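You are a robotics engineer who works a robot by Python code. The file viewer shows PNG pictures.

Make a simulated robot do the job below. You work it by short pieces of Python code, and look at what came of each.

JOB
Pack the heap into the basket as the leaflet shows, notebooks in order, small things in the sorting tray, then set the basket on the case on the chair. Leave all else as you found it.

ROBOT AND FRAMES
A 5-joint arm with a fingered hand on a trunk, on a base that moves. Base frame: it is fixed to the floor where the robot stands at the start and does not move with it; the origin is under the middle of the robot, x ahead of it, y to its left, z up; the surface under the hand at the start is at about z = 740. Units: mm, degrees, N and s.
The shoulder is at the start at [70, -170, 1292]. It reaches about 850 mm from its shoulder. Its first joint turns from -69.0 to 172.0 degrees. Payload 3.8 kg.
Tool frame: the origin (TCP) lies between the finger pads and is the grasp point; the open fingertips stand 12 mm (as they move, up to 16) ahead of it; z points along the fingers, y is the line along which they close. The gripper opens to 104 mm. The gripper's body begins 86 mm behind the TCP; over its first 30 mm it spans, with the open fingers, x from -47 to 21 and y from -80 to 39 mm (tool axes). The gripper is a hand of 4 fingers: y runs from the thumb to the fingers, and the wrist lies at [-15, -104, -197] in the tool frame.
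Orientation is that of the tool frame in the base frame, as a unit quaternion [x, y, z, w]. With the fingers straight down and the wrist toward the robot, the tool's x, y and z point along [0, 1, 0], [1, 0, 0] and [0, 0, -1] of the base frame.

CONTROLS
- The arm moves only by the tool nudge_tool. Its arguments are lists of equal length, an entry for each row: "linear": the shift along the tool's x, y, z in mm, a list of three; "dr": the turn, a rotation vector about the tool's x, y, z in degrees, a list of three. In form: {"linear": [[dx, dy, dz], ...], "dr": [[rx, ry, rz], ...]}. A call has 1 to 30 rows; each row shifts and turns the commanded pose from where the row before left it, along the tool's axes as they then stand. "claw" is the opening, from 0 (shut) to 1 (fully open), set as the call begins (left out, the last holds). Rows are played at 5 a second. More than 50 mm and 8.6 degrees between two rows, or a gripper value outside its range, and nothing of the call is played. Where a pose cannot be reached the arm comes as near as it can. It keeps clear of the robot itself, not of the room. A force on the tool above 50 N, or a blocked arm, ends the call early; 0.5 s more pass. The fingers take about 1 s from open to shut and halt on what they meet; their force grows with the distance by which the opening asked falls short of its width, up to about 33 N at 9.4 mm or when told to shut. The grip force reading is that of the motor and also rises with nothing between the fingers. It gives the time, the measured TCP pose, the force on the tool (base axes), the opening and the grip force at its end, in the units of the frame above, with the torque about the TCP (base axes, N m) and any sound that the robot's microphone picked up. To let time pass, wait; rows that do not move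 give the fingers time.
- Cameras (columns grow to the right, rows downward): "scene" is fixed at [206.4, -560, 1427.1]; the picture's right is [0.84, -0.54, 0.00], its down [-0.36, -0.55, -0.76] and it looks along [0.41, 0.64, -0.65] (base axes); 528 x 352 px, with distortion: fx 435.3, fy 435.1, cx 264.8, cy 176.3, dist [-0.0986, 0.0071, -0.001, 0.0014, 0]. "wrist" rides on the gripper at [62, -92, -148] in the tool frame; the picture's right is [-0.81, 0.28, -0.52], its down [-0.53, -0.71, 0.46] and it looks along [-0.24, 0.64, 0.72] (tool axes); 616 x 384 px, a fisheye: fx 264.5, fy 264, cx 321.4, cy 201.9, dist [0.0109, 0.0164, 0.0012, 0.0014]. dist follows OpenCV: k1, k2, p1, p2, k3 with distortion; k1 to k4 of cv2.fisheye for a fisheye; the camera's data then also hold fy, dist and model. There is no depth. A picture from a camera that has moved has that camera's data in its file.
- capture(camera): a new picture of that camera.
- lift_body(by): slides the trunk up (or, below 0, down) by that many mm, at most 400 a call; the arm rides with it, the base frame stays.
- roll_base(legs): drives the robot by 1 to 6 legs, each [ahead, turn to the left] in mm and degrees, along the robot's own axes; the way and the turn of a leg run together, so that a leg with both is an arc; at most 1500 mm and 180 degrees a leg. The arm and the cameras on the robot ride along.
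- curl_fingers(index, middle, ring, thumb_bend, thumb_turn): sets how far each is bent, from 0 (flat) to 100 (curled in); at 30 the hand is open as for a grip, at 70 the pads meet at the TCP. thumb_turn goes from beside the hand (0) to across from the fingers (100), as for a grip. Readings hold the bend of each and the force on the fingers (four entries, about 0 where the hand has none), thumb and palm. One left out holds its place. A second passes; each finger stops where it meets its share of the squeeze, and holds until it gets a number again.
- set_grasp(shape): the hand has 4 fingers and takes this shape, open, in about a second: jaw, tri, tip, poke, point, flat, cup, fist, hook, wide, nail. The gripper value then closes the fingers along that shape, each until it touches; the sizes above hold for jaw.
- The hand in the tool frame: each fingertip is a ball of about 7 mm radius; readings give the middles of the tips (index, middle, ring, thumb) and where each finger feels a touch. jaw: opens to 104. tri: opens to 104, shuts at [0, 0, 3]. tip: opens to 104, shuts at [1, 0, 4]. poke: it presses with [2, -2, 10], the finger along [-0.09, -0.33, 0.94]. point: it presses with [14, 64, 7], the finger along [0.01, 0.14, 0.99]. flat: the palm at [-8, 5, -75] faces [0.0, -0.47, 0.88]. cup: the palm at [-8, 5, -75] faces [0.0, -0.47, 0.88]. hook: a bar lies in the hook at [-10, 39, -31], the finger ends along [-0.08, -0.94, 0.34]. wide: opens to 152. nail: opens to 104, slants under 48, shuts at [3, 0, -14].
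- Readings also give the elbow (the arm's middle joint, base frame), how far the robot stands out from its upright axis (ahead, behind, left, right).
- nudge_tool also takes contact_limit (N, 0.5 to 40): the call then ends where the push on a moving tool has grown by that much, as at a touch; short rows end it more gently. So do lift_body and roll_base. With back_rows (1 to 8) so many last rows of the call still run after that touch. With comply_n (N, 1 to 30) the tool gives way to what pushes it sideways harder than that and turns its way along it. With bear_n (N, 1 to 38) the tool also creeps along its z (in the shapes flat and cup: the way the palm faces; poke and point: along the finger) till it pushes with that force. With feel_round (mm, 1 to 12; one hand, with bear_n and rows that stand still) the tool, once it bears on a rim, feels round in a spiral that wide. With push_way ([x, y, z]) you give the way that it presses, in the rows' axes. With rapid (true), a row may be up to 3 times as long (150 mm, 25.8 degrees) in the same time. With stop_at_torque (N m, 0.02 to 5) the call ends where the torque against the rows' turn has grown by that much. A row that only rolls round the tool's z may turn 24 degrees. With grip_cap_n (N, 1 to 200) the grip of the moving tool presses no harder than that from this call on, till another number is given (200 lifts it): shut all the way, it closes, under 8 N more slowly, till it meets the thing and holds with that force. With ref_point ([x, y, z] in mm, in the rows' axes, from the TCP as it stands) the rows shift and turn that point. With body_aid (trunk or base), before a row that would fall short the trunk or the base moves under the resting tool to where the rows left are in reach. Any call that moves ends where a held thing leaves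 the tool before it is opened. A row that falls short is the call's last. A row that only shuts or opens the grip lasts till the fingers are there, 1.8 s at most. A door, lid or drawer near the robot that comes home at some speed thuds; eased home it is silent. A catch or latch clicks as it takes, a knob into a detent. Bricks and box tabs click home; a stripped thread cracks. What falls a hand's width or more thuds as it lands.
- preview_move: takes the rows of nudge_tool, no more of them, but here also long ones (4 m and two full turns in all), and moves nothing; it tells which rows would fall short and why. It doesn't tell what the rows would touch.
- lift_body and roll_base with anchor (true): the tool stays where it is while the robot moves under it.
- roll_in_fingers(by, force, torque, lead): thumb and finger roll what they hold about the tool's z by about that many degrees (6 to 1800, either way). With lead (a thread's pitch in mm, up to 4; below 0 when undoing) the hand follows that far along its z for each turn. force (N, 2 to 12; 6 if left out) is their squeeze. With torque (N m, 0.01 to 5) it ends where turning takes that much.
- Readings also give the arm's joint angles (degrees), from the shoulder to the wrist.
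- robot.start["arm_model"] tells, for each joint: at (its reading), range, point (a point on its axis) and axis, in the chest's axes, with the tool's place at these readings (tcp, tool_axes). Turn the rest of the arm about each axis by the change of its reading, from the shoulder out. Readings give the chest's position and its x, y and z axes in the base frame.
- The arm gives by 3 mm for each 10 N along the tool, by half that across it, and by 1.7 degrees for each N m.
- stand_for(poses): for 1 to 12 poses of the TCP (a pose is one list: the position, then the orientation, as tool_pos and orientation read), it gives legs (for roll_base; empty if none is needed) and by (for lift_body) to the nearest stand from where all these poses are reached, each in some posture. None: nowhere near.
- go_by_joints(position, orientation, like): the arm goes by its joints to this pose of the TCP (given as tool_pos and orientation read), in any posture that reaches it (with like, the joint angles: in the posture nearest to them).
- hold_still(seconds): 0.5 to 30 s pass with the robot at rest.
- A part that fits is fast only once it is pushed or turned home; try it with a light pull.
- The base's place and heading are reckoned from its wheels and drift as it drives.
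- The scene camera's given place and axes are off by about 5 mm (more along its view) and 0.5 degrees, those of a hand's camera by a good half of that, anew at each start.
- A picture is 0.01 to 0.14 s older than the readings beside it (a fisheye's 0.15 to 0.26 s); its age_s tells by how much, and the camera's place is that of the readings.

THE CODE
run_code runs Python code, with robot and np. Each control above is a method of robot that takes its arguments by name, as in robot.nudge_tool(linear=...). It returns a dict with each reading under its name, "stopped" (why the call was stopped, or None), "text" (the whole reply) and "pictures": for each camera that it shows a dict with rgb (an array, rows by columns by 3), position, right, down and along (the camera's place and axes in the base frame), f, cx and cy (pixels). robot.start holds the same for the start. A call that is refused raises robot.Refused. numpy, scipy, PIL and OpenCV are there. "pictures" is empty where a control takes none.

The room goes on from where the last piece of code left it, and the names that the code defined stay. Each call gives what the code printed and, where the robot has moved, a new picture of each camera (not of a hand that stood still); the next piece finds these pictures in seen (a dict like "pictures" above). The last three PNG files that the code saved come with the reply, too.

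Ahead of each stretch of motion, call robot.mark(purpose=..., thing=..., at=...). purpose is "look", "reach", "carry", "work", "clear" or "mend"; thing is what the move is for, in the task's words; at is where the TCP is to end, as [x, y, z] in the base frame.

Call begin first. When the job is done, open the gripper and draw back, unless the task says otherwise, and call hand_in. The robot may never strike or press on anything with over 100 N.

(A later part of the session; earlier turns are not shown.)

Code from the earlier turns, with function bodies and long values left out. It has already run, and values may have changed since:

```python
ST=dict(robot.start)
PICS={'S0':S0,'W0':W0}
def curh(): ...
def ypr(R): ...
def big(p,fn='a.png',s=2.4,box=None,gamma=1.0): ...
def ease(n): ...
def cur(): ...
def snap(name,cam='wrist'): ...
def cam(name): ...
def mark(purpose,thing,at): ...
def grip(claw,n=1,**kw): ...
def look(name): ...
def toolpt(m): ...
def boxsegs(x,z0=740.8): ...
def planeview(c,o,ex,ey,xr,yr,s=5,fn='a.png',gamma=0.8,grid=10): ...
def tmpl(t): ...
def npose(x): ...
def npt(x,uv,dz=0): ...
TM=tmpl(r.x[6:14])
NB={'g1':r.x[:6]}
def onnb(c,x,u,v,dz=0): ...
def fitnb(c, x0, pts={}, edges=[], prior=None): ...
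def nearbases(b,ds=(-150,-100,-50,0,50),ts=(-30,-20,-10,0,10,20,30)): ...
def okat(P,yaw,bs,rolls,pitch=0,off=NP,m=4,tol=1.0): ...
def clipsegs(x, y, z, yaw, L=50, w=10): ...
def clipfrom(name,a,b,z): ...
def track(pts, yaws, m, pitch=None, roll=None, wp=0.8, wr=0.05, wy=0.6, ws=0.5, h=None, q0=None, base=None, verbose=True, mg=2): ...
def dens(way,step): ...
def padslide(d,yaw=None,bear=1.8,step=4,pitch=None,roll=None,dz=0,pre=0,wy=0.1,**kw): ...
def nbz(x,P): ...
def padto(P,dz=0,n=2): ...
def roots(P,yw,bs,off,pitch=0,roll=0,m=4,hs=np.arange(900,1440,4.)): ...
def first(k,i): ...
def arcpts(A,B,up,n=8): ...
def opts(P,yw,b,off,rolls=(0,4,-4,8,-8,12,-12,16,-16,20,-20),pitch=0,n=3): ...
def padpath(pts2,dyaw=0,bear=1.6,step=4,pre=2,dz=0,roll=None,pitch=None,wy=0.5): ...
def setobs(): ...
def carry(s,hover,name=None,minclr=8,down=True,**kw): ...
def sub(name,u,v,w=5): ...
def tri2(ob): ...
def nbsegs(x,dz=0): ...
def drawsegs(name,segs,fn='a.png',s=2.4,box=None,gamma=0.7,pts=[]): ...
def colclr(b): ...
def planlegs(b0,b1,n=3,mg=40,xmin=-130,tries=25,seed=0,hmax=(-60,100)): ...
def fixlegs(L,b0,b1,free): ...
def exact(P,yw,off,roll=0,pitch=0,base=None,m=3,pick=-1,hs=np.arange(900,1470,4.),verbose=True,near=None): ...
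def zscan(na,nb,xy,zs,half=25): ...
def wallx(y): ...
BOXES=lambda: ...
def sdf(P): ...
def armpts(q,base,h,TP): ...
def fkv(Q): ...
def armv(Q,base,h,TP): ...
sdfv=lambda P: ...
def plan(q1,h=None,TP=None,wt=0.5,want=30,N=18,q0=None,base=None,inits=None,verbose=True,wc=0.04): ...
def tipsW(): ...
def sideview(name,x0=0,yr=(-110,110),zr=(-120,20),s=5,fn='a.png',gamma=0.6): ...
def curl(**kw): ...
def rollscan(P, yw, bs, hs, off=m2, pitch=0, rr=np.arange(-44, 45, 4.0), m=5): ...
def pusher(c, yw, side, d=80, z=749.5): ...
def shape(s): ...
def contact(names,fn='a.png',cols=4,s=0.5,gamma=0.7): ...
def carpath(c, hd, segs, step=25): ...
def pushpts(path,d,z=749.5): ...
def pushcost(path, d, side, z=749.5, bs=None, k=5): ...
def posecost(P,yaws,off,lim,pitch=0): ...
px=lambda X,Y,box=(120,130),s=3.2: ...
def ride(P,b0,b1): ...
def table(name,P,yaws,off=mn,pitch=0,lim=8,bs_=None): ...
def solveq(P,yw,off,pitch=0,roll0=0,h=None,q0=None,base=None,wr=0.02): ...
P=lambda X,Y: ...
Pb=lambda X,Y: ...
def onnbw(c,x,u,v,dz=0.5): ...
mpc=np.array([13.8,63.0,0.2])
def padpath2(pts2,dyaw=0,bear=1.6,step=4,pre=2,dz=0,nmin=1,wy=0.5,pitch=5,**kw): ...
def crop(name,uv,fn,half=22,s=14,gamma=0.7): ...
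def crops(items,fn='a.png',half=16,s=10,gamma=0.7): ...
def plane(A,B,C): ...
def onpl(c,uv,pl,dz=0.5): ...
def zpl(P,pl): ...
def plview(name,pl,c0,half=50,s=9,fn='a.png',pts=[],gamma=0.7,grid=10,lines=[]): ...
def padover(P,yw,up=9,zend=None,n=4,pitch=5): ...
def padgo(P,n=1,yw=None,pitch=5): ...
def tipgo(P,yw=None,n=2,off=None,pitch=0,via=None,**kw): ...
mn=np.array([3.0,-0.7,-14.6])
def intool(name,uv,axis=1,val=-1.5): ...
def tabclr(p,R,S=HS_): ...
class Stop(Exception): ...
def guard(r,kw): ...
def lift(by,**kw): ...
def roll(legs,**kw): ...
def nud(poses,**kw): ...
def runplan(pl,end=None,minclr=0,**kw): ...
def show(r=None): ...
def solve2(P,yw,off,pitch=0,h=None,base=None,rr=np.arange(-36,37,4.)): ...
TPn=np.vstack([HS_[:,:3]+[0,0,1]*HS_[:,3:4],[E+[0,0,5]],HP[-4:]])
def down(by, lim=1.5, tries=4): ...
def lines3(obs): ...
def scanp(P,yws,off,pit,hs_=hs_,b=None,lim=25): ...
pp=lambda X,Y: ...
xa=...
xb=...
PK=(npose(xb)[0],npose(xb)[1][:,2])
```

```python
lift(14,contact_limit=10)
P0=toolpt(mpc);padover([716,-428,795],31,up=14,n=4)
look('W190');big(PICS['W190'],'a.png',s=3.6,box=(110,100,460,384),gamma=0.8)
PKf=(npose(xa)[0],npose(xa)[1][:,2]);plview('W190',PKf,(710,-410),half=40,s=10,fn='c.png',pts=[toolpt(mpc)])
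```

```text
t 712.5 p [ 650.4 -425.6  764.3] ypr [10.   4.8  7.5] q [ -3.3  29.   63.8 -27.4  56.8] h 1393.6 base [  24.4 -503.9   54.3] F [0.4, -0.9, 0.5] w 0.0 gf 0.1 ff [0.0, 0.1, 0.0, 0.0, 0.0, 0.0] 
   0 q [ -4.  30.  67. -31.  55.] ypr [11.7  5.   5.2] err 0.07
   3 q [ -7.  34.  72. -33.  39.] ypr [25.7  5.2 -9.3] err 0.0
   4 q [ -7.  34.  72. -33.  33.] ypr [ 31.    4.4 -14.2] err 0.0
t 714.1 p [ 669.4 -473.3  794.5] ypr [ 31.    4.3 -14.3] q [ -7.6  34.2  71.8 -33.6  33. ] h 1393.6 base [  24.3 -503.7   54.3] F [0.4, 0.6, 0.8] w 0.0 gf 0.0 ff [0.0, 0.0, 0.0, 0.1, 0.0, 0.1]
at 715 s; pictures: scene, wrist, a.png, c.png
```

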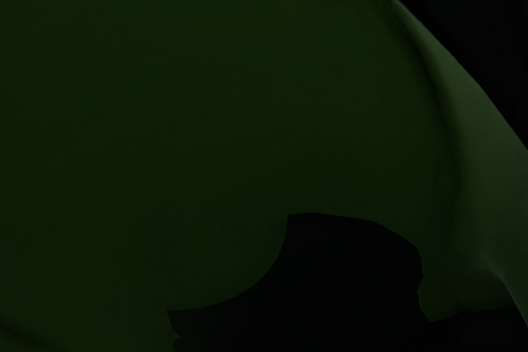

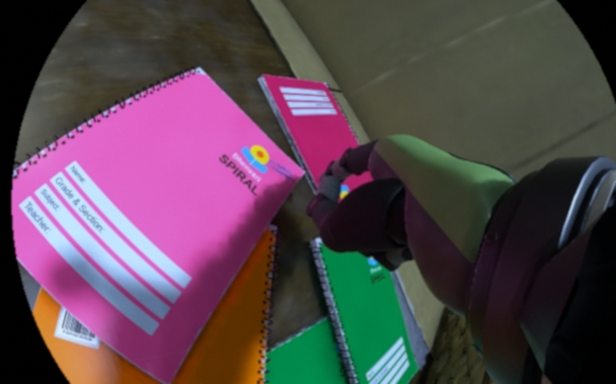

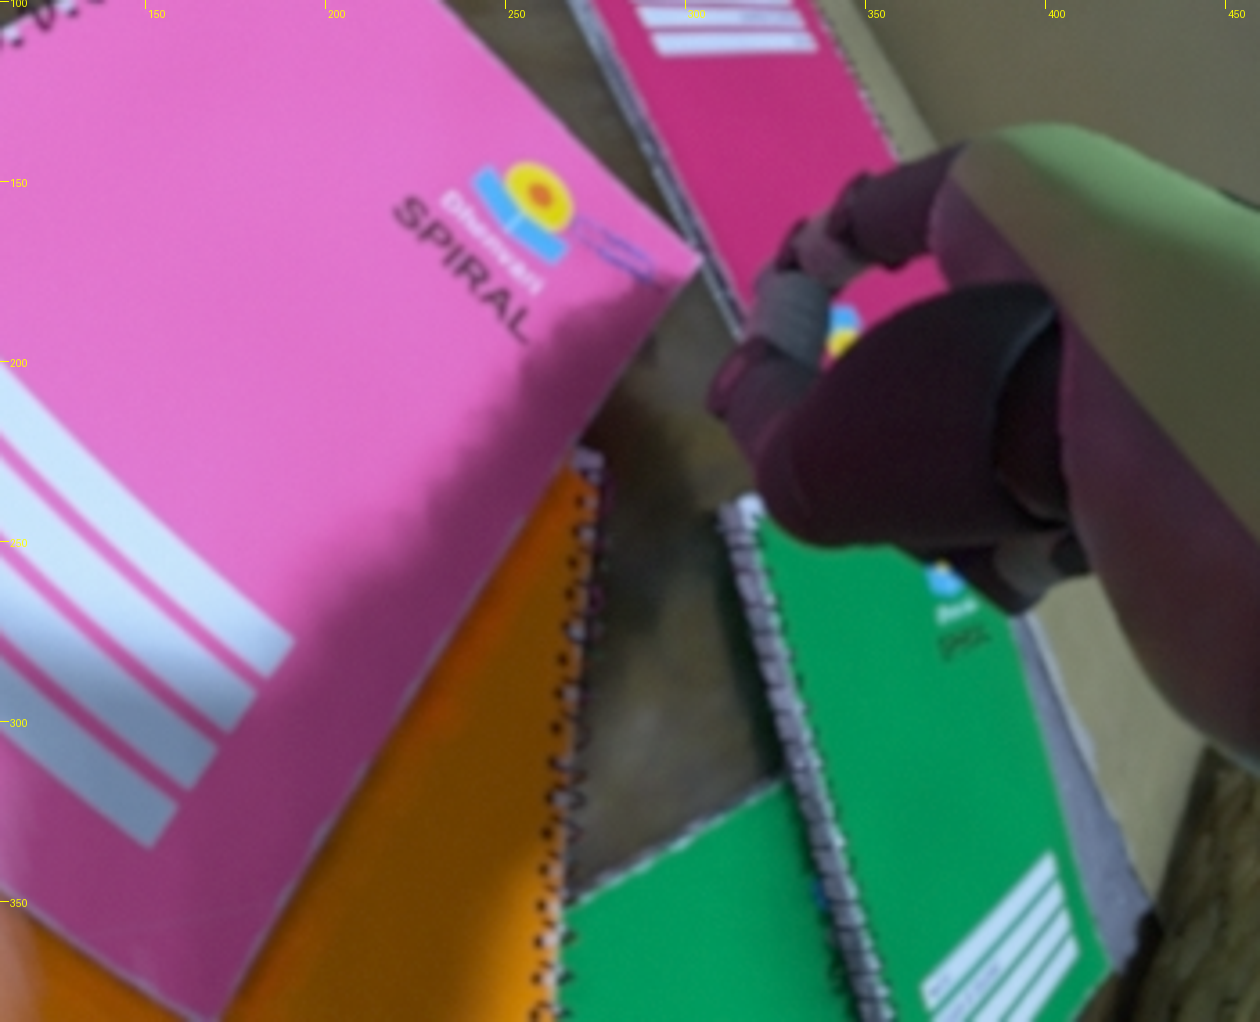

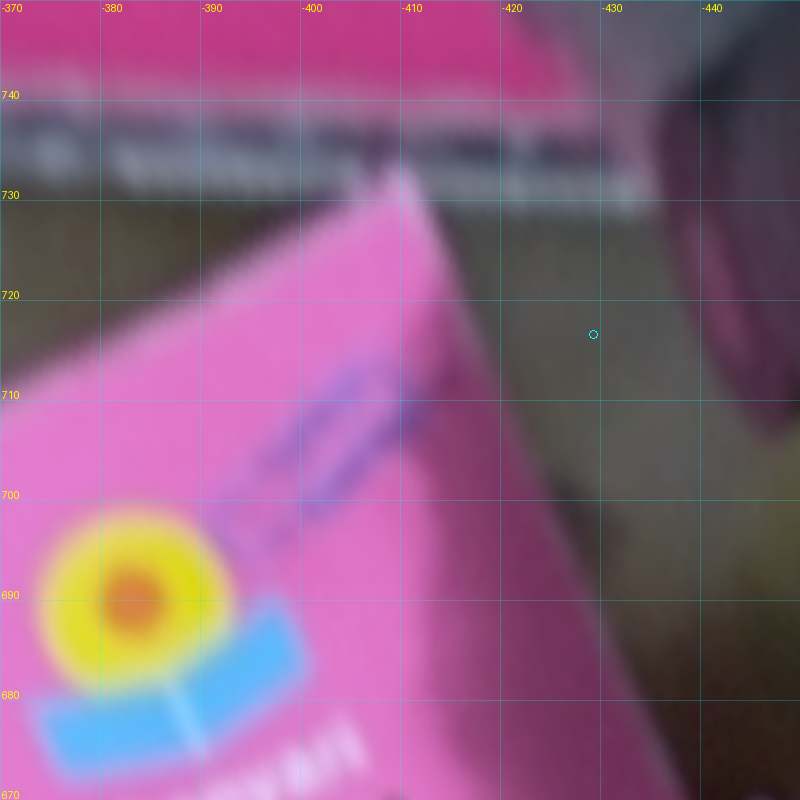

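```python
padgo([700.5,-398,779],n=2)
e=np.array([700.2,-397.7])-toolpt(mpc)[:2];print('err',e)
t=down(-25,1.2);print(t,toolpt(mpc))
look('W191');PK2=(toolpt(mpc)-[0,0,6.3],PK[1]);plview('W191',PK2,(705,-405),half=35,s=11,fn='c.png',pts=[toolpt(mpc)])
```

```text
t 715.5 p [ 653.9 -439.3  775.4] ypr [ 31.    5.3 -10.1] q [ -4.8  30.1  68.  -29.6  32.1] h 1393.6 base [  24.4 -504.3   54.3] F [0.3, -0.4, -0.5] w 0.0 gf 0.1 ff [0.1, 0.0, 0.0, 0.0, 0.1, 0.0] 
[ 700.9 -395.3  778.6]
err [-0.7 -2.4]
t 717.6 p [ 653.6 -439.8  753.5] ypr [ 31.1   5.4 -10. ] q [ -4.8  30.1  67.9 -29.4  32.1] h 1372.5 base [  23.9 -505.1   54.3] F [0.2, 0.5, 1.0] w 0.0 gf 0.1 ff [0.9, 0.0, 0.0, 0.1, 0.0, 0.0] STOP the force on the tool changed by as much as was asked; the commanded pose is now the measured one
    ['touch: [[15.2, 61.6, 6.1], -, -, -]']
True [ 700.5 -395.7  756.8]
at 718 s; pictures: scene, wrist, c.png
```

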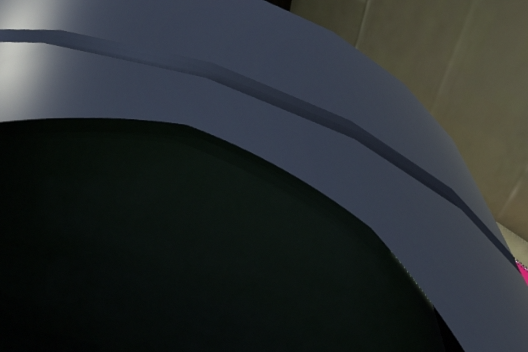

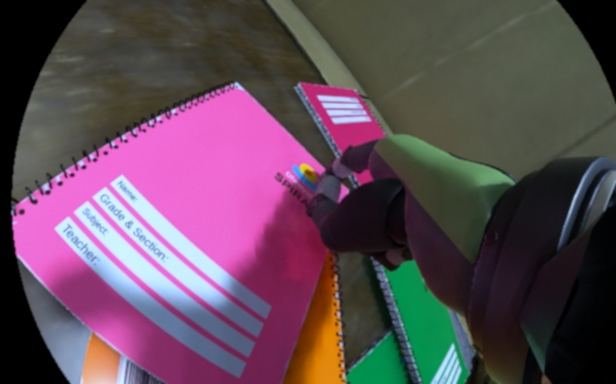

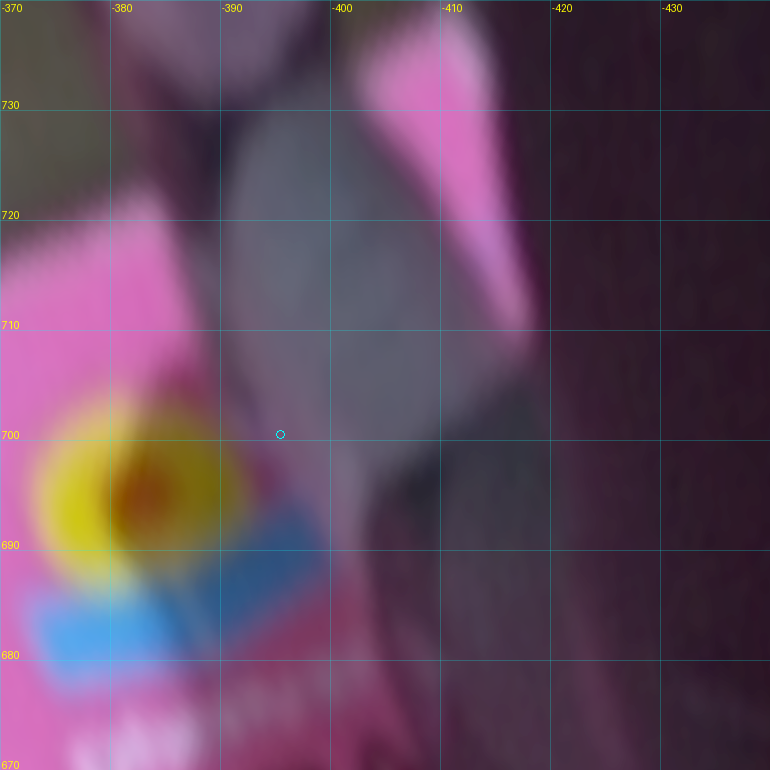

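```python
nE=np.array([0.412,-0.911]);tE=np.array([0.911,0.412]);P0=toolpt(mpc)
padpath2([P0[:2]+16*nE+2.5*tE],dyaw=-19,pre=0,dz=0.3,step=3,bear=1.5)
print((toolpt(mpc)-P0)[:2]@nE,(toolpt(mpc)-P0)[:2]@tE)
look('W192');PK2=(toolpt(mpc)-[0,0,3.5],PK[1]);plview('W192',PK2,(712,-415),half=35,s=11,fn='c.png',pts=[toolpt(mpc)]);big(PICS['W192'],'a.png',s=9,box=(280,130,400,230),gamma=0.7)
```

```text
0 q [ -5.  30.  68. -30.  36.] ypr [27.9  5.3 -7.7] err 0.0
   3 q [ -5.  30.  68. -31.  47.] ypr [18.4  5.1 -0.9] err 0.0
   5 q [ -5.  30.  67. -31.  54.] ypr [12.2  4.6  3.9] err 0.0
t 720.1 p [ 650.  -436.9  750.5] ypr [12.3  5.   3.9] q [ -4.9  30.2  67.2 -30.8  54.6] h 1372.4 base [  23.8 -505.1   54.3] F [0.2, 1.1, 0.0] w 95.9 gf 0.0 ff [0.9, 0.0, 0.1, 0.0, 0.0, 0.0] 
    ['touch: [[12.7, 62.2, 6.0], -, -, -]']
[ 708.4 -410.1  756.7]
16.567850590514908 1.150763149357166
at 721 s; pictures: scene, wrist, c.png, a.png
```

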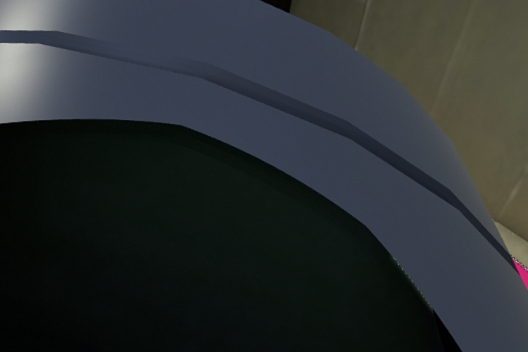

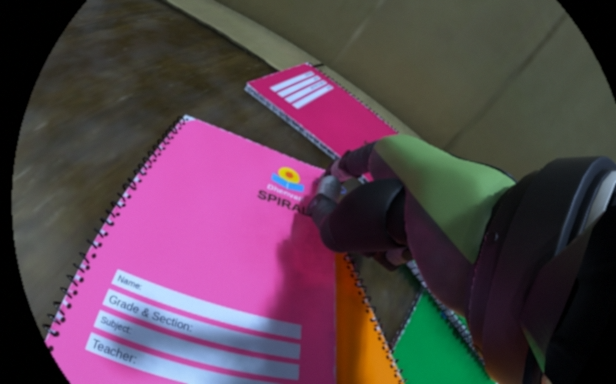

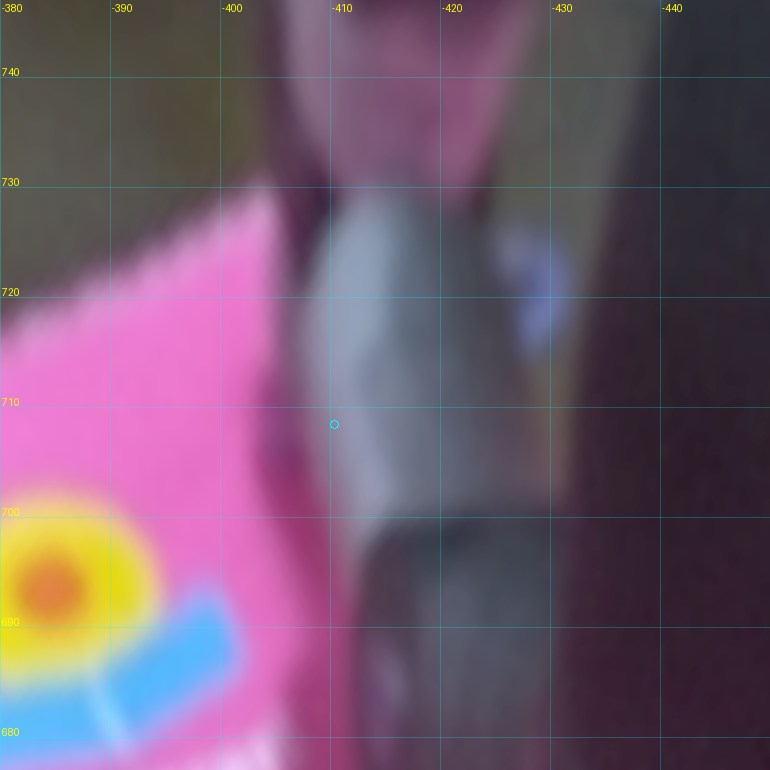

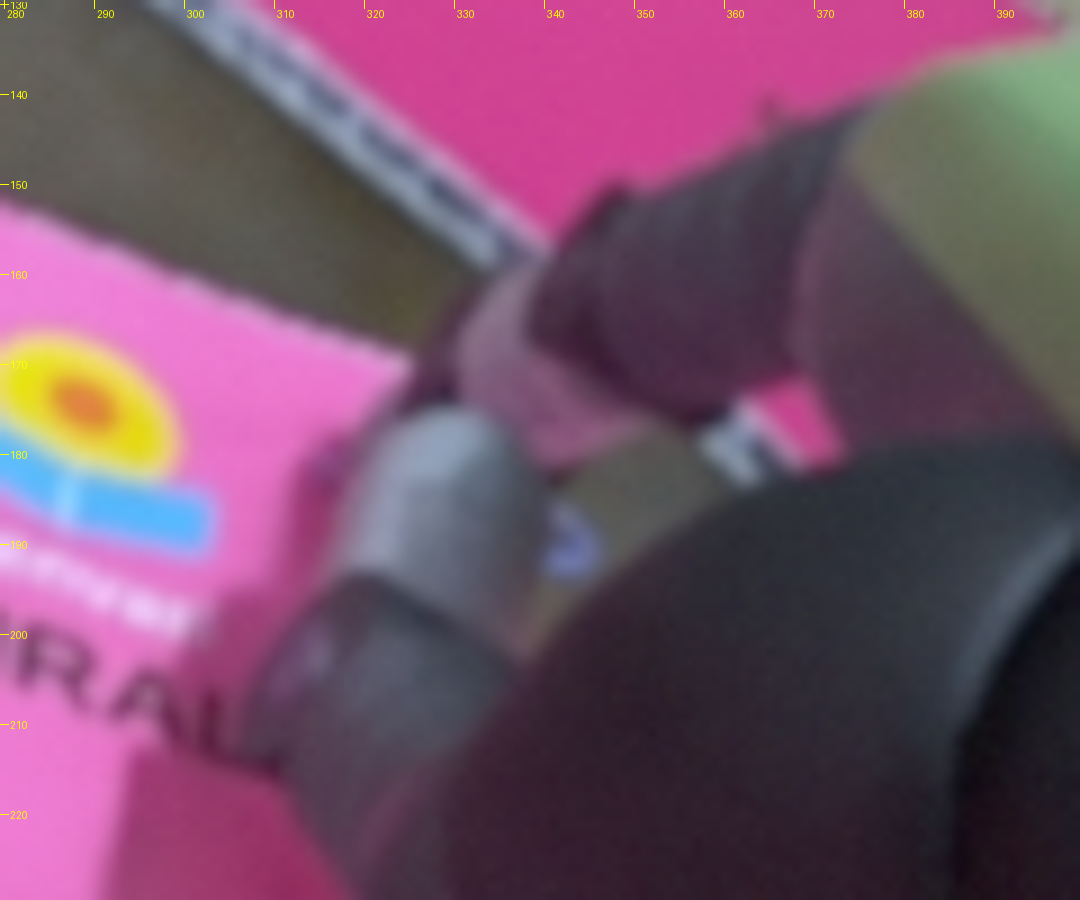

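```python
M=np.array([715.8,-425.8,765.]);hp_=1385
qP,pP,RP=solve2(M,26,mn,pitch=15,h=hp_)
mark('reach','purple paper clip on the pink notebook',pP)
lift(13,contact_limit=10);lift(hp_+26-curh())
shape('nail')
pl=plan(qP,TP=TPn,want=15)
runplan(pl,minclr=0,claw=0.16)
look('W193');plview('W193',PKf,(712,-420),half=35,s=11,fn='c.png',pts=[M,tipsW()[0],tipsW()[3]]);big(PICS['W193'],'a.png',s=9,box=(260,180,380,280),gamma=0.7);print(toolpt(mn))
```

```text
solveq q [10. 29. 37. -3. 34.] ypr [26.  15.  -2.6] err 0.0 m 35
t 721.9 p [ 650.4 -436.4  763.7] ypr [12.2  4.7  3.9] q [ -4.8  30.2  67.  -30.8  54.5] h 1386.0 base [  24.  -505.7   54.3] F [-0.2, -0.5, -0.6] w 95.8 gf 0.1 ff [0.0, 0.1, 0.1, 0.0, 0.1, 0.0] 
t 722.9 p [ 651.3 -436.   789.2] ypr [12.1  4.7  3.9] q [ -4.7  30.2  67.1 -30.9  54.4] h 1410.2 base [  24.  -506.    54.3] F [1.1, -0.3, -0.3] w 95.8 gf 0.1 ff [0.0, 0.0, 0.1, 0.0, 0.0, 0.1] 
t 723.8 p [ 651.2 -436.3  789.7] ypr [12.1  4.7  3.9] q [ -4.8  30.2  67.2 -31.   54.5] h 1410.2 base [  23.6 -506.    54.3] F [0.1, 0.3, 1.3] w 89.6 gf 0.1 ff [0.0, 0.0, 0.0, 0.1, 0.0, 0.0] 
plan h 1410 clear 15 (ends 29 12) arm 117 tilt 15.2 margin 35.3 cost [4, 4, 4] [(651, -437, 790, 12), (661, -435, 788, 14), (672, -434, 785, 16), (681, -433, 783, 17), (691, -431, 782, 19), (700, -430, 780, 21), (708, -429, 779, 22), (716, -428, 779, 24), (721, -428, 776, 25)]
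rows 4
t 727.1 p [ 720.4 -429.   776.4] ypr [26.2 15.1 -2.6] q [ 9.3 29.4 38.3 -3.5 34.7] h 1410.2 base [  23.7 -506.    54.3] F [-0.2, 0.3, -0.5] w 31.2 gf 0.1 ff [0.0, 0.0, 0.0, 0.0, 0.0, 0.0] 
[ 715.1 -427.8  790.4]
at 728 s; pictures: scene, wrist, c.png, a.png
```

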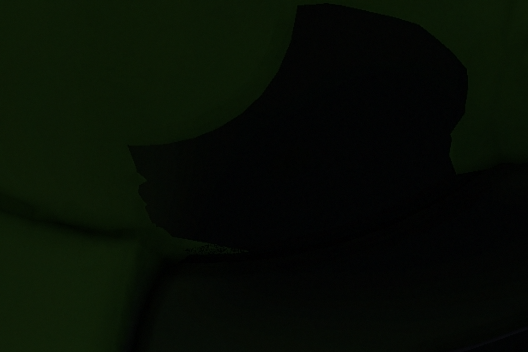

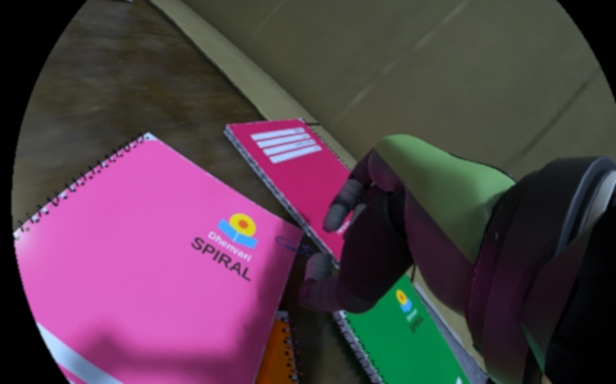

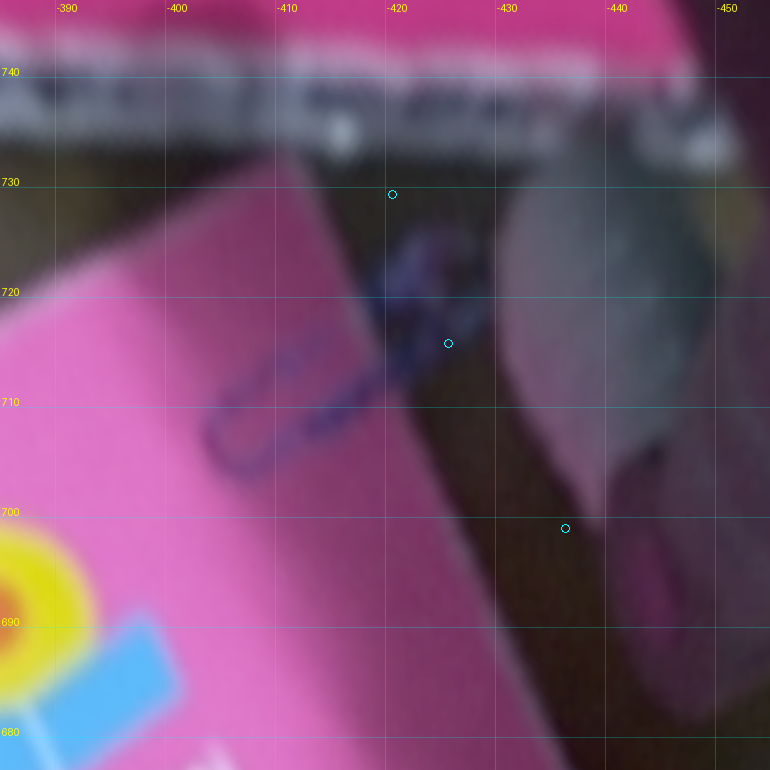

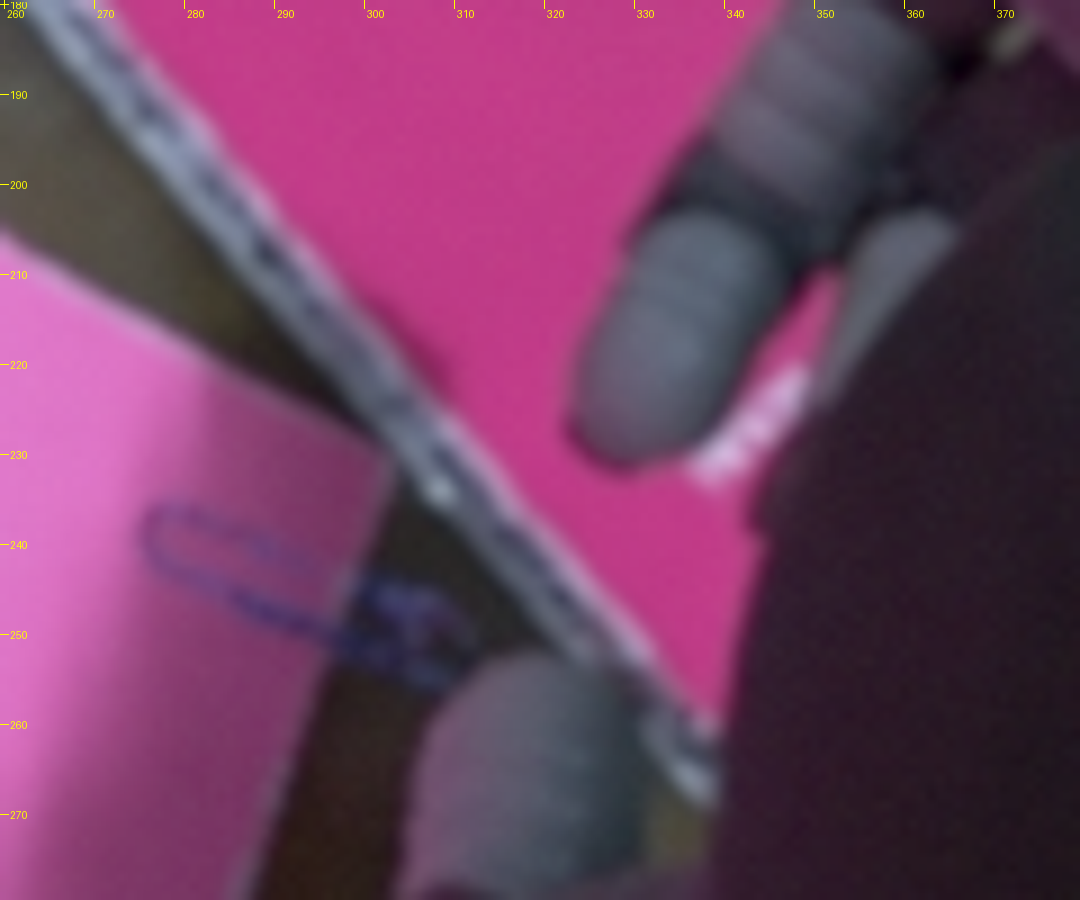

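```python
M=np.array([719.3,-425.7,765.5])
tipgo([M[0],M[1],783],n=1,pitch=15)
print(toolpt(mn))
t=down(M[2]-toolpt(mn)[2]+0.7,1.0);print(t,toolpt(mn))
look('W194');plview('W194',PKf,(716,-422),half=30,s=13,fn='c.png',pts=[toolpt(mn),tipsW()[0],tipsW()[3]]);big(PICS['W194'],'a.png',s=9,box=(260,180,380,280),gamma=0.6);print(tipsW()[[0,3]])
```

```text
t 728.6 p [ 724.8 -426.8  770. ] ypr [25.8 14.7 -3.1] q [13.4 28.5 31.2 -0.6 32.5] h 1410.6 base [  22.  -506.1   54.3] F [-0.8, 0.2, 0.2] w 17.1 gf 0.0 ff [0.0, 0.1, 0.0, 0.0, 0.0, 0.0] 
[ 719.3 -425.3  783.8]
t 730.1 p [ 725.9 -426.1  751.3] ypr [25.8 14.7 -3.1] q [13.4 28.6 31.1 -0.6 32.5] h 1392.9 base [  24.1 -505.4   54.3] F [-0.2, -0.9, 0.7] w 17.1 gf 0.1 ff [0.0, 0.1, 0.0, 0.1, 0.0, 0.0] 
False [ 720.3 -424.6  765.1]
[[ 734.6 -417.9  768.7]
 [ 706.8 -432.7  761.5]]
at 731 s; pictures: scene, wrist, c.png, a.png
```

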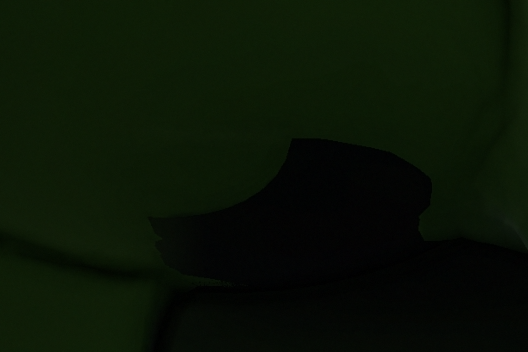

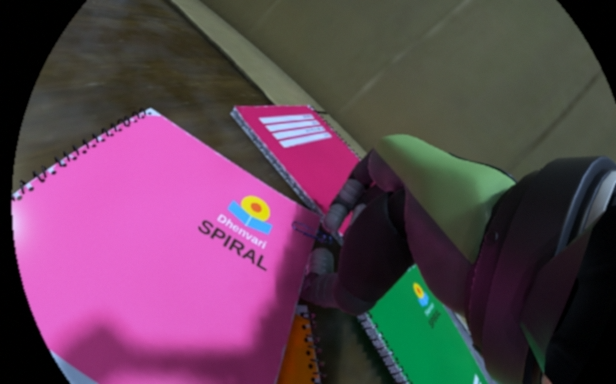

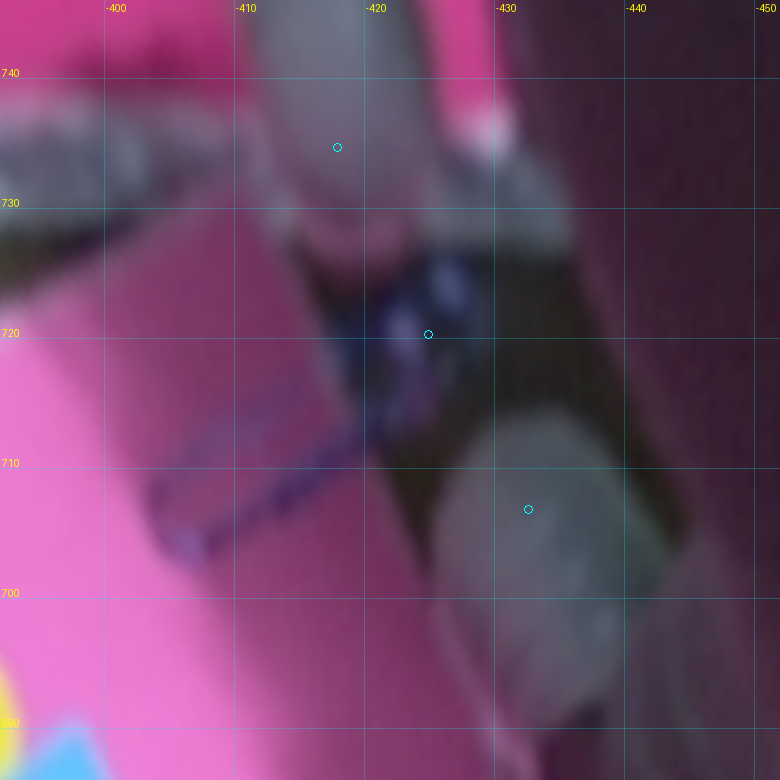

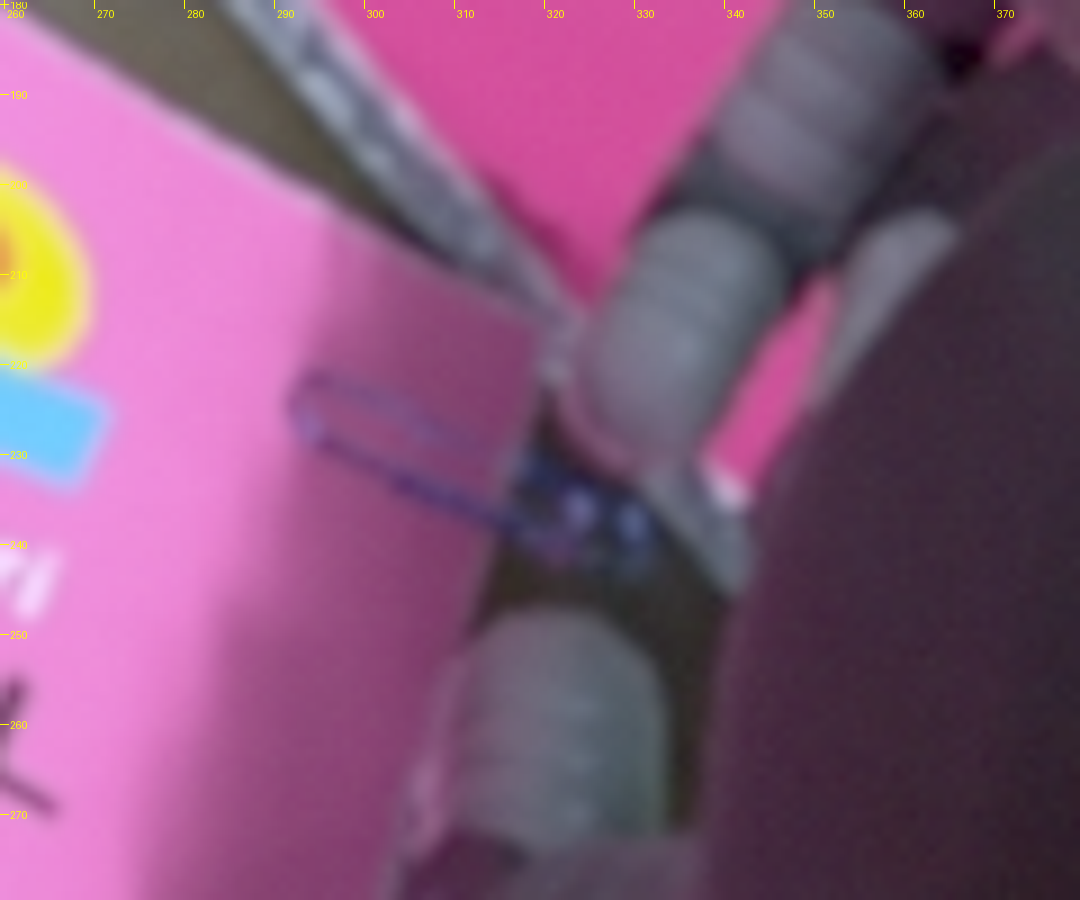

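```python
grip(0,n=4,grip_cap_n=5)
look('W195');big(PICS['W195'],'a.png',s=9,box=(260,180,380,280),gamma=0.6);print(ST['fingertips'])
```

```text
t 732.3 p [ 725.8 -426.4  751.4] ypr [25.8 14.7 -3.1] q [13.4 28.6 31.  -0.5 32.5] h 1393.1 base [  24.  -505.4   54.3] F [0.8, -0.4, 0.3] w 0.0 gf 4.9 ff [0.0, 0.1, 0.1, 0.1, 0.1, 0.0] 
    ['mean force: [-0.05, -0.08, 0.08]']
[[5.3, 3.1, -14.0], [-9.4, -3.7, -55.7], [-24.0, -6.2, -61.4], [3.5, -7.4, -15.5]]
at 733 s; pictures: scene, wrist, a.png
```

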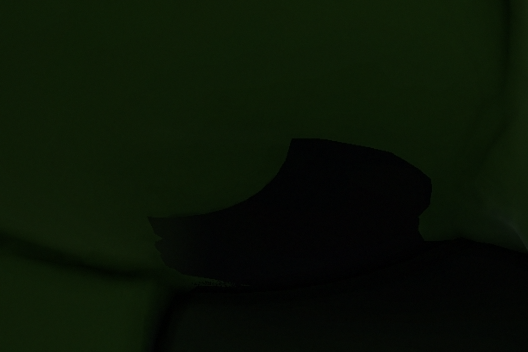

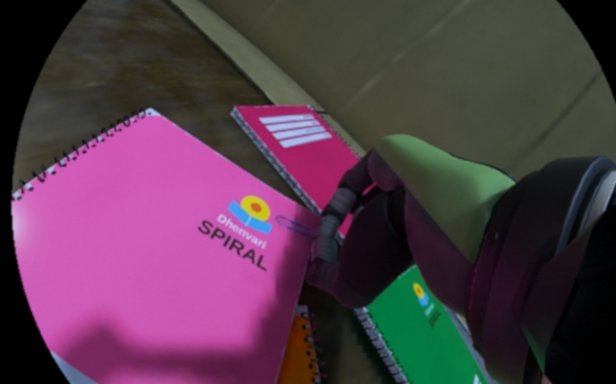

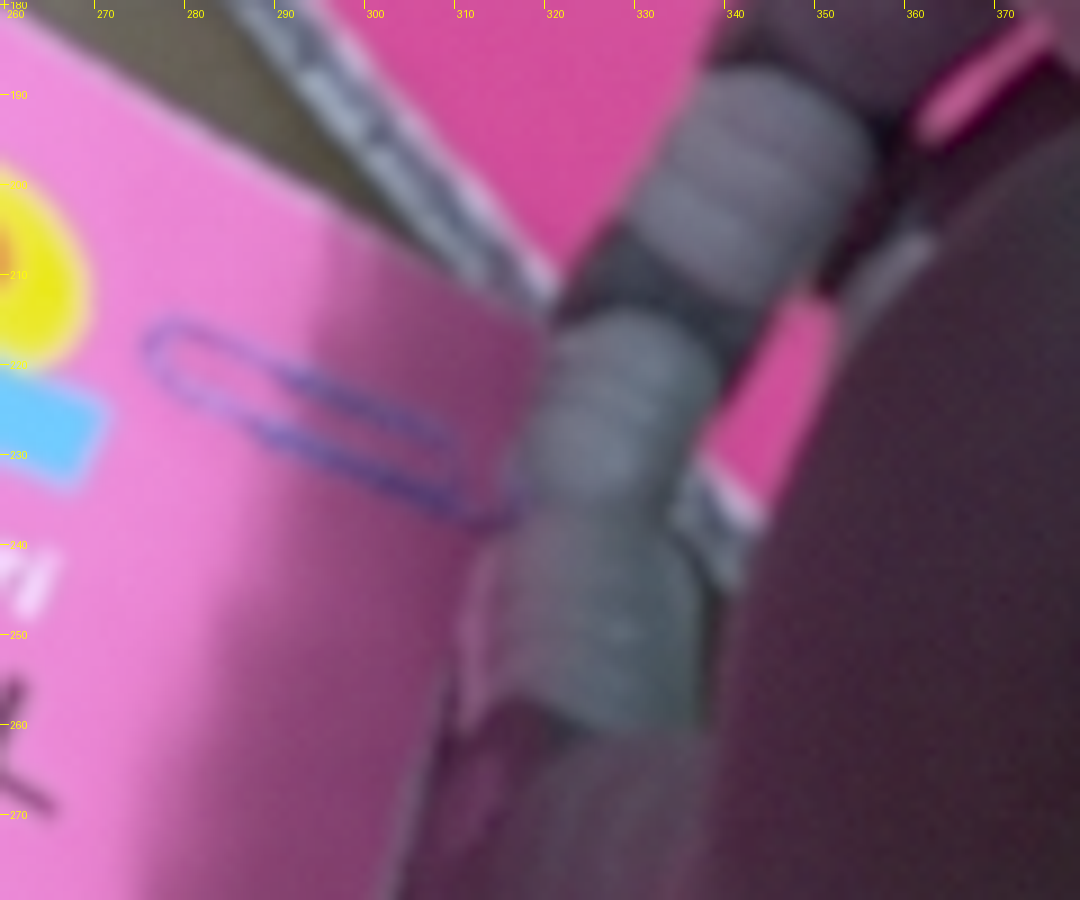

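```python
plview('W195',PKf,(712,-415),half=30,s=13,fn='c.png')
for pit in (35,45): scanp((726,-423,766),(25,32,38,45,52),mn,pit,hs_=np.arange(1100,1481,20.))
```

```text
pit 35 yaw 25 [(1260, 24), (1300, 19)]
  pit 35 yaw 32 [(1200, 22), (1240, 16), (1280, 12), (1320, 8)]
  pit 35 yaw 38 [(1140, 24), (1180, 16), (1220, 10), (1260, 6), (1300, 3), (1340, 0)]
  pit 35 yaw 45 [(1100, 24), (1140, 14), (1180, 7), (1220, 1), (1260, -1), (1300, -4), (1340, -8)]
  pit 35 yaw 52 [(1100, 15), (1140, 6), (1180, -1), (1220, -5), (1260, -9), (1300, -12), (1340, -15)]
  pit 45 yaw 32 [(1240, 23), (1280, 17)]
  pit 45 yaw 38 [(1180, 24), (1220, 18), (1260, 12), (1300, 6)]
  pit 45 yaw 45 [(1140, 21), (1180, 15), (1220, 9), (1260, 4), (1300, -1)]
  pit 45 yaw 52 [(1100, 19), (1140, 12), (1180, 6), (1220, 1), (1260, -3), (1300, -9)]
at 733 s; pictures: c.png
```

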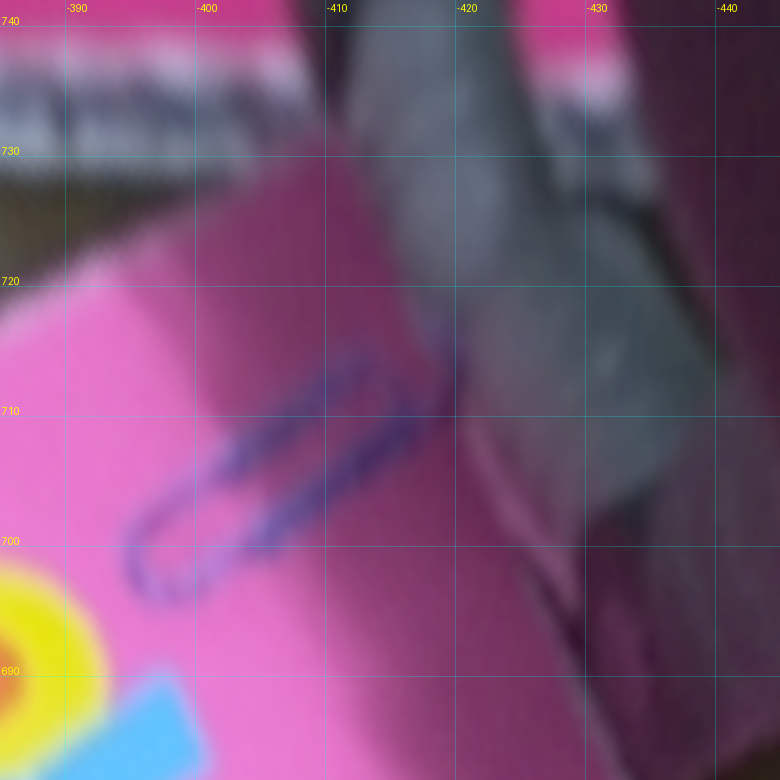

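```python
mark('mend','purple paper clip on the pink notebook',[655,-440,755])
lift(26);shape('point')
P0=toolpt(mpc);e=ypr(cur()[1]);print(P0)
Pt=np.array([701.8,-401.7,779]);t=np.array(ease(4))
pts=P0+(Pt-P0)*t[:,None]
ps,Q=track(pts,e[0]+(24-e[0])*t,mpc,pitch=e[1]+(6-e[1])*t,roll=0,wp=0.5,wr=0.02,wy=0.5);print([np.round(p+R@[8,-22,-25]) for p,R in ps])
nud(ps);print(toolpt(mpc))
```

```text
t 733.9 p [ 723.7 -425.7  777.4] ypr [25.8 14.7 -3.1] q [13.6 28.5 30.6 -0.3 32.4] h 1418.0 base [  23.2 -505.9   54.3] F [0.4, -0.2, -0.4] w 0.0 gf 5.0 ff [0.0, 0.0, 0.0, 0.1, 0.1, 0.1] 
t 735.5 p [ 723.8 -426.1  777.9] ypr [25.8 14.7 -3.1] q [13.6 28.5 30.7 -0.3 32.4] h 1418.0 base [  22.8 -506.    54.3] F [-0.7, -0.1, -0.1] w 0.0 gf 0.0 ff [0.0, 0.0, 0.1, 0.0, 0.0, 0.0] 
[ 772.8 -387.1  793. ]
   0 q [ 9. 29. 39. -6. 35.] ypr [25.2 12.7 -2.9] err 0.07
   3 q [ -2.  28.  59. -23.  40.] ypr [23.5  6.  -2.7] err 0.05
[array([ 682., -431.,  797.]), array([ 659., -436.,  795.]), array([ 637., -440.,  794.]), array([ 624., -441.,  796.])]
t 736.8 p [ 652.2 -438.5  774.4] ypr [23.6  6.2 -2.8] q [ -2.1  28.3  58.9 -22.5  39.9] h 1418.0 base [  22.7 -505.9   54.3] F [-0.9, 0.1, 0.6] w 96.2 gf 0.0 ff [0.0, 0.1, 0.1, 0.1, 0.0, 0.0] 
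[ 704.2 -400.8  780.3]
at 737 s; pictures: scene, wrist
```

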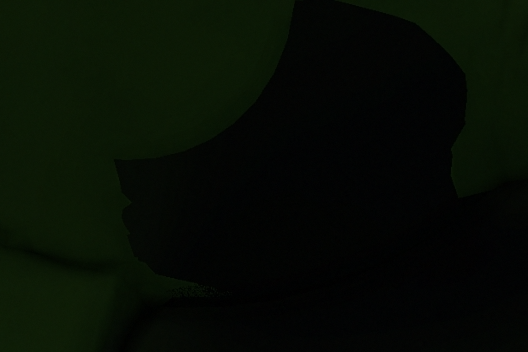

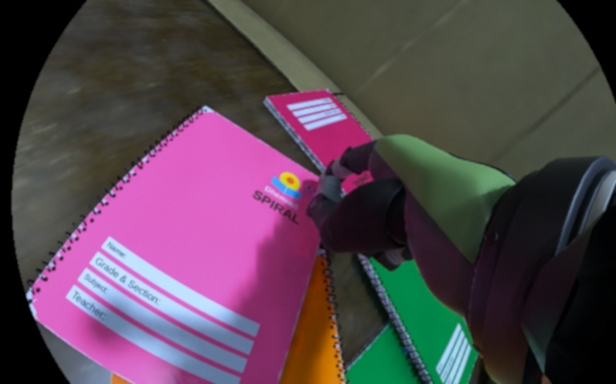

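```python
t=down(-26,1.2);print(t,toolpt(mpc));P0=toolpt(mpc)
padpath2([P0[:2]+10.6*nE+8*tE],dyaw=0,pre=0,dz=-0.2,step=3,bear=1.5,pitch=6)
print((toolpt(mpc)-P0)[:2]@nE,(toolpt(mpc)-P0)[:2]@tE)
look('W196');PK2=(toolpt(mpc)-[0,0,2.5],PK[1]);plview('W196',PK2,(712,-410),half=35,s=11,fn='c.png',pts=[toolpt(mpc)],gamma=0.6)
```

```text
t 739.0 p [ 652.8 -440.6  750.7] ypr [23.6  6.3 -2.8] q [ -2.   28.4  58.7 -22.3  39.9] h 1394.8 base [  23.2 -505.4   54.3] F [0.6, 0.0, 1.9] w 0.0 gf 0.0 ff [1.4, 0.0, 0.0, 0.0, 0.1, 0.0] STOP the force on the tool changed by as much as was asked; the commanded pose is now the measured one
    ['touch: [[13.6, 61.7, 6.2], -, -, -]']
True [ 704.8 -402.8  756.7]
   0 q [ -2.  29.  58. -22.  40.] ypr [23.6  6.2 -3.2] err 0.0
   3 q [ -1.  29.  57. -23.  39.] ypr [23.6  6.  -4.2] err 0.0
   4 q [ -0.  29.  56. -22.  39.] ypr [23.6  5.9 -4.5] err 0.0
t 740.3 p [ 663.7 -445.9  752.3] ypr [23.4  6.  -4.4] q [ -0.5  29.   56.5 -22.5  38.8] h 1394.7 base [  23.  -505.4   54.3] F [-1.0, 0.0, 1.6] w 0.0 gf 0.0 ff [1.4, 0.0, 0.1, 0.0, 0.1, 0.0] 
    ['touch: [[14.0, 61.2, 5.7], -, -, -]']
[ 715.8 -408.3  757.6]
9.524271172443466 7.759974211741264
at 741 s; pictures: scene, wrist, c.png
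```

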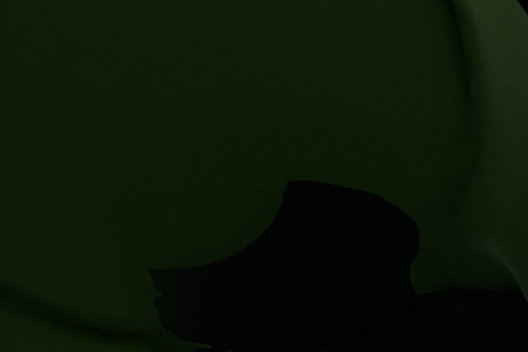

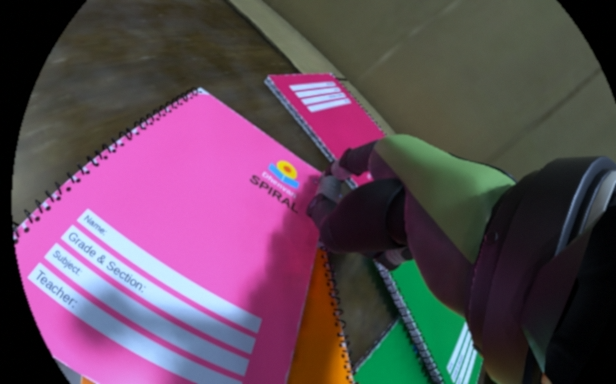

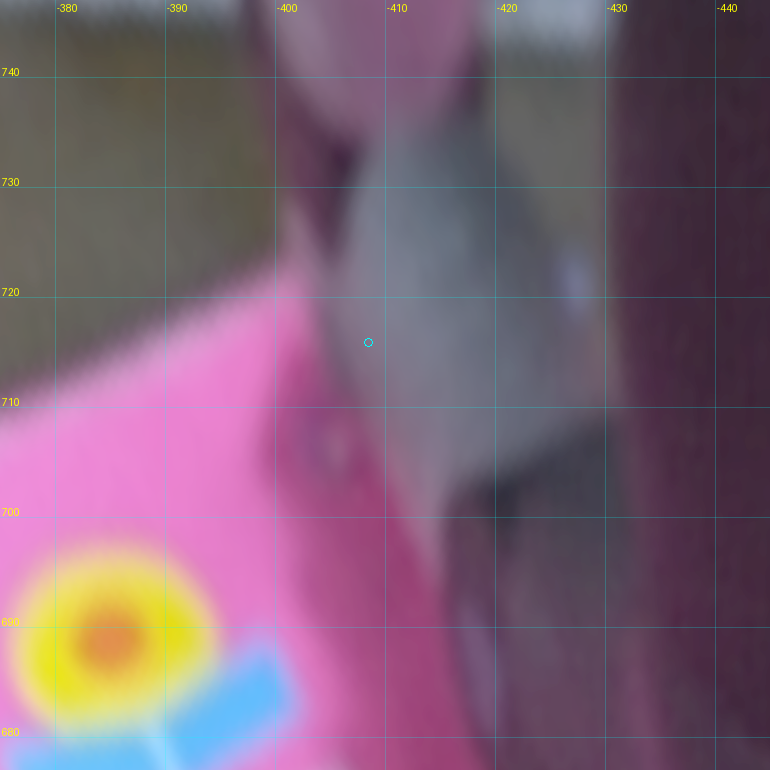

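```python
P0=toolpt(mpc)
padpath2([P0[:2]+2.0*nE+2*tE],dyaw=0,pre=0,dz=-0.1,step=3,bear=1.5,pitch=6)
print((toolpt(mpc)-P0)[:2]@nE,(toolpt(mpc)-P0)[:2]@tE)
lift(13,contact_limit=10)
M=np.array([725.,-422.5,766.])
qP,pP,RP=solve2(M,40,mn,pitch=35,h=1335)
mark('reach','purple paper clip on the pink notebook',pP)
lift(20);shape('nail')
pl=plan(qP,TP=TPn,want=18)
```

```text
0 q [ -0.  29.  56. -22.  39.] ypr [23.3  5.9 -4.7] err 0.0
t 741.7 p [ 667.4 -446.8  753.3] ypr [23.3  6.  -4.5] q [ -0.2  29.1  56.  -22.4  38.7] h 1394.7 base [  23.1 -505.5   54.3] F [-1.2, -0.1, 0.6] w 0.0 gf 0.1 ff [0.5, 0.0, 0.1, 0.0, 0.0, 0.0] 
    ['touch: [[13.9, 61.7, 5.1], -, -, -]']
[ 719.7 -409.4  758.6]
2.3683705026490167 3.102113931129422
t 743.1 p [ 665.2 -447.3  763.9] ypr [23.3  6.  -4.5] q [ -0.3  29.1  56.3 -22.7  38.8] h 1407.5 base [  23.7 -505.3   54.3] F [-0.3, -0.6, 0.4] w 0.0 gf 0.1 ff [0.0, 0.0, 0.0, 0.0, 0.0, 0.0] 
solveq q [ 7. 32. 33. 27. 32.] ypr [40.  35.  -2.1] err 0.0 m 31
t 744.0 p [ 666.3 -446.9  783.4] ypr [23.7  6.  -4.5] q [  0.   28.9  55.4 -21.8  38.2] h 1430.0 base [  22.2 -505.1   54.3] F [0.6, 0.4, -0.5] w 0.0 gf 0.0 ff [0.0, 0.0, 0.0, 0.1, 0.0, 0.1] 
t 745.0 p [ 666.4 -447.3  783.8] ypr [23.7  6.  -4.5] q [  0.   29.   55.5 -21.9  38.3] h 1430.0 base [  22.  -505.1   54.3] F [-0.1, 0.1, 0.2] w 90.7 gf 0.1 ff [0.0, 0.0, 0.0, 0.1, 0.0, 0.0] 
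plan h 1430 clear 25 (ends 24 81) arm 128 tilt 35.1 margin 31.3 cost [6, 6, 6] [(665, -447, 786, 23), (676, -442, 789, 25), (685, -438, 794, 26), (695, -434, 800, 28), (703, -431, 807, 30), (711, -428, 815, 32), (719, -425, 825, 34), (726, -422, 836, 37), (732, -419, 850, 40)]
at 745 s; pictures: scene, wrist
```

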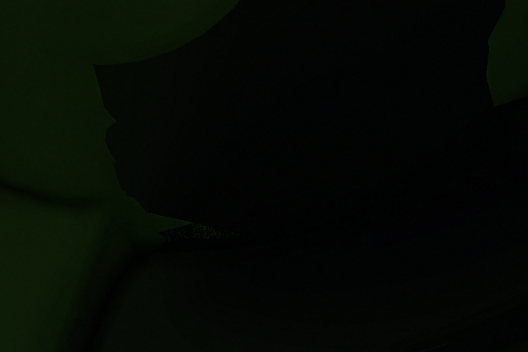

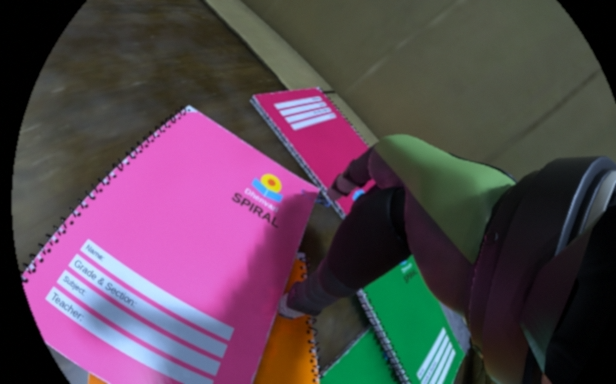

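```python
snap('W197');plview('W197',PKf,(718,-415),half=30,s=13,fn='b.png',gamma=0.6)
runplan(pl,minclr=5,claw=0.16)
lift(1335+22-curh())
look('W198');plview('W198',PKf,(718,-415),half=30,s=13,fn='c.png',pts=[toolpt(mn)],gamma=0.6);print(toolpt(mn),tipsW()[[0,3]])
```

```text
rows 6
t 747.0 p [ 734.3 -419.3  850.4] ypr [40.3 34.7 -2.5] q [ 6.5 32.3 34.1 26.6 31.9] h 1430.0 base [  22.  -505.1   54.3] F [0.0, -0.2, 0.2] w 22.2 gf 4.6 ff [0.2, 0.1, 0.0, 0.0, 0.1, 0.0] 
t 748.4 p [ 733.3 -418.8  775.7] ypr [40.3 34.8 -2.4] q [ 6.4 32.4 34.5 26.3 32. ] h 1354.4 base [  24.  -504.9   54.3] F [-0.6, 0.8, 0.6] w 16.7 gf 0.1 ff [0.1, 0.0, 0.0, 0.0, 0.0, 0.1] 
[ 724.1 -421.4  787. ] [[ 734.4 -412.6  795.7]
 [ 715.2 -430.3  778.9]]
at 749 s; pictures: scene, wrist, b.png, c.png
```

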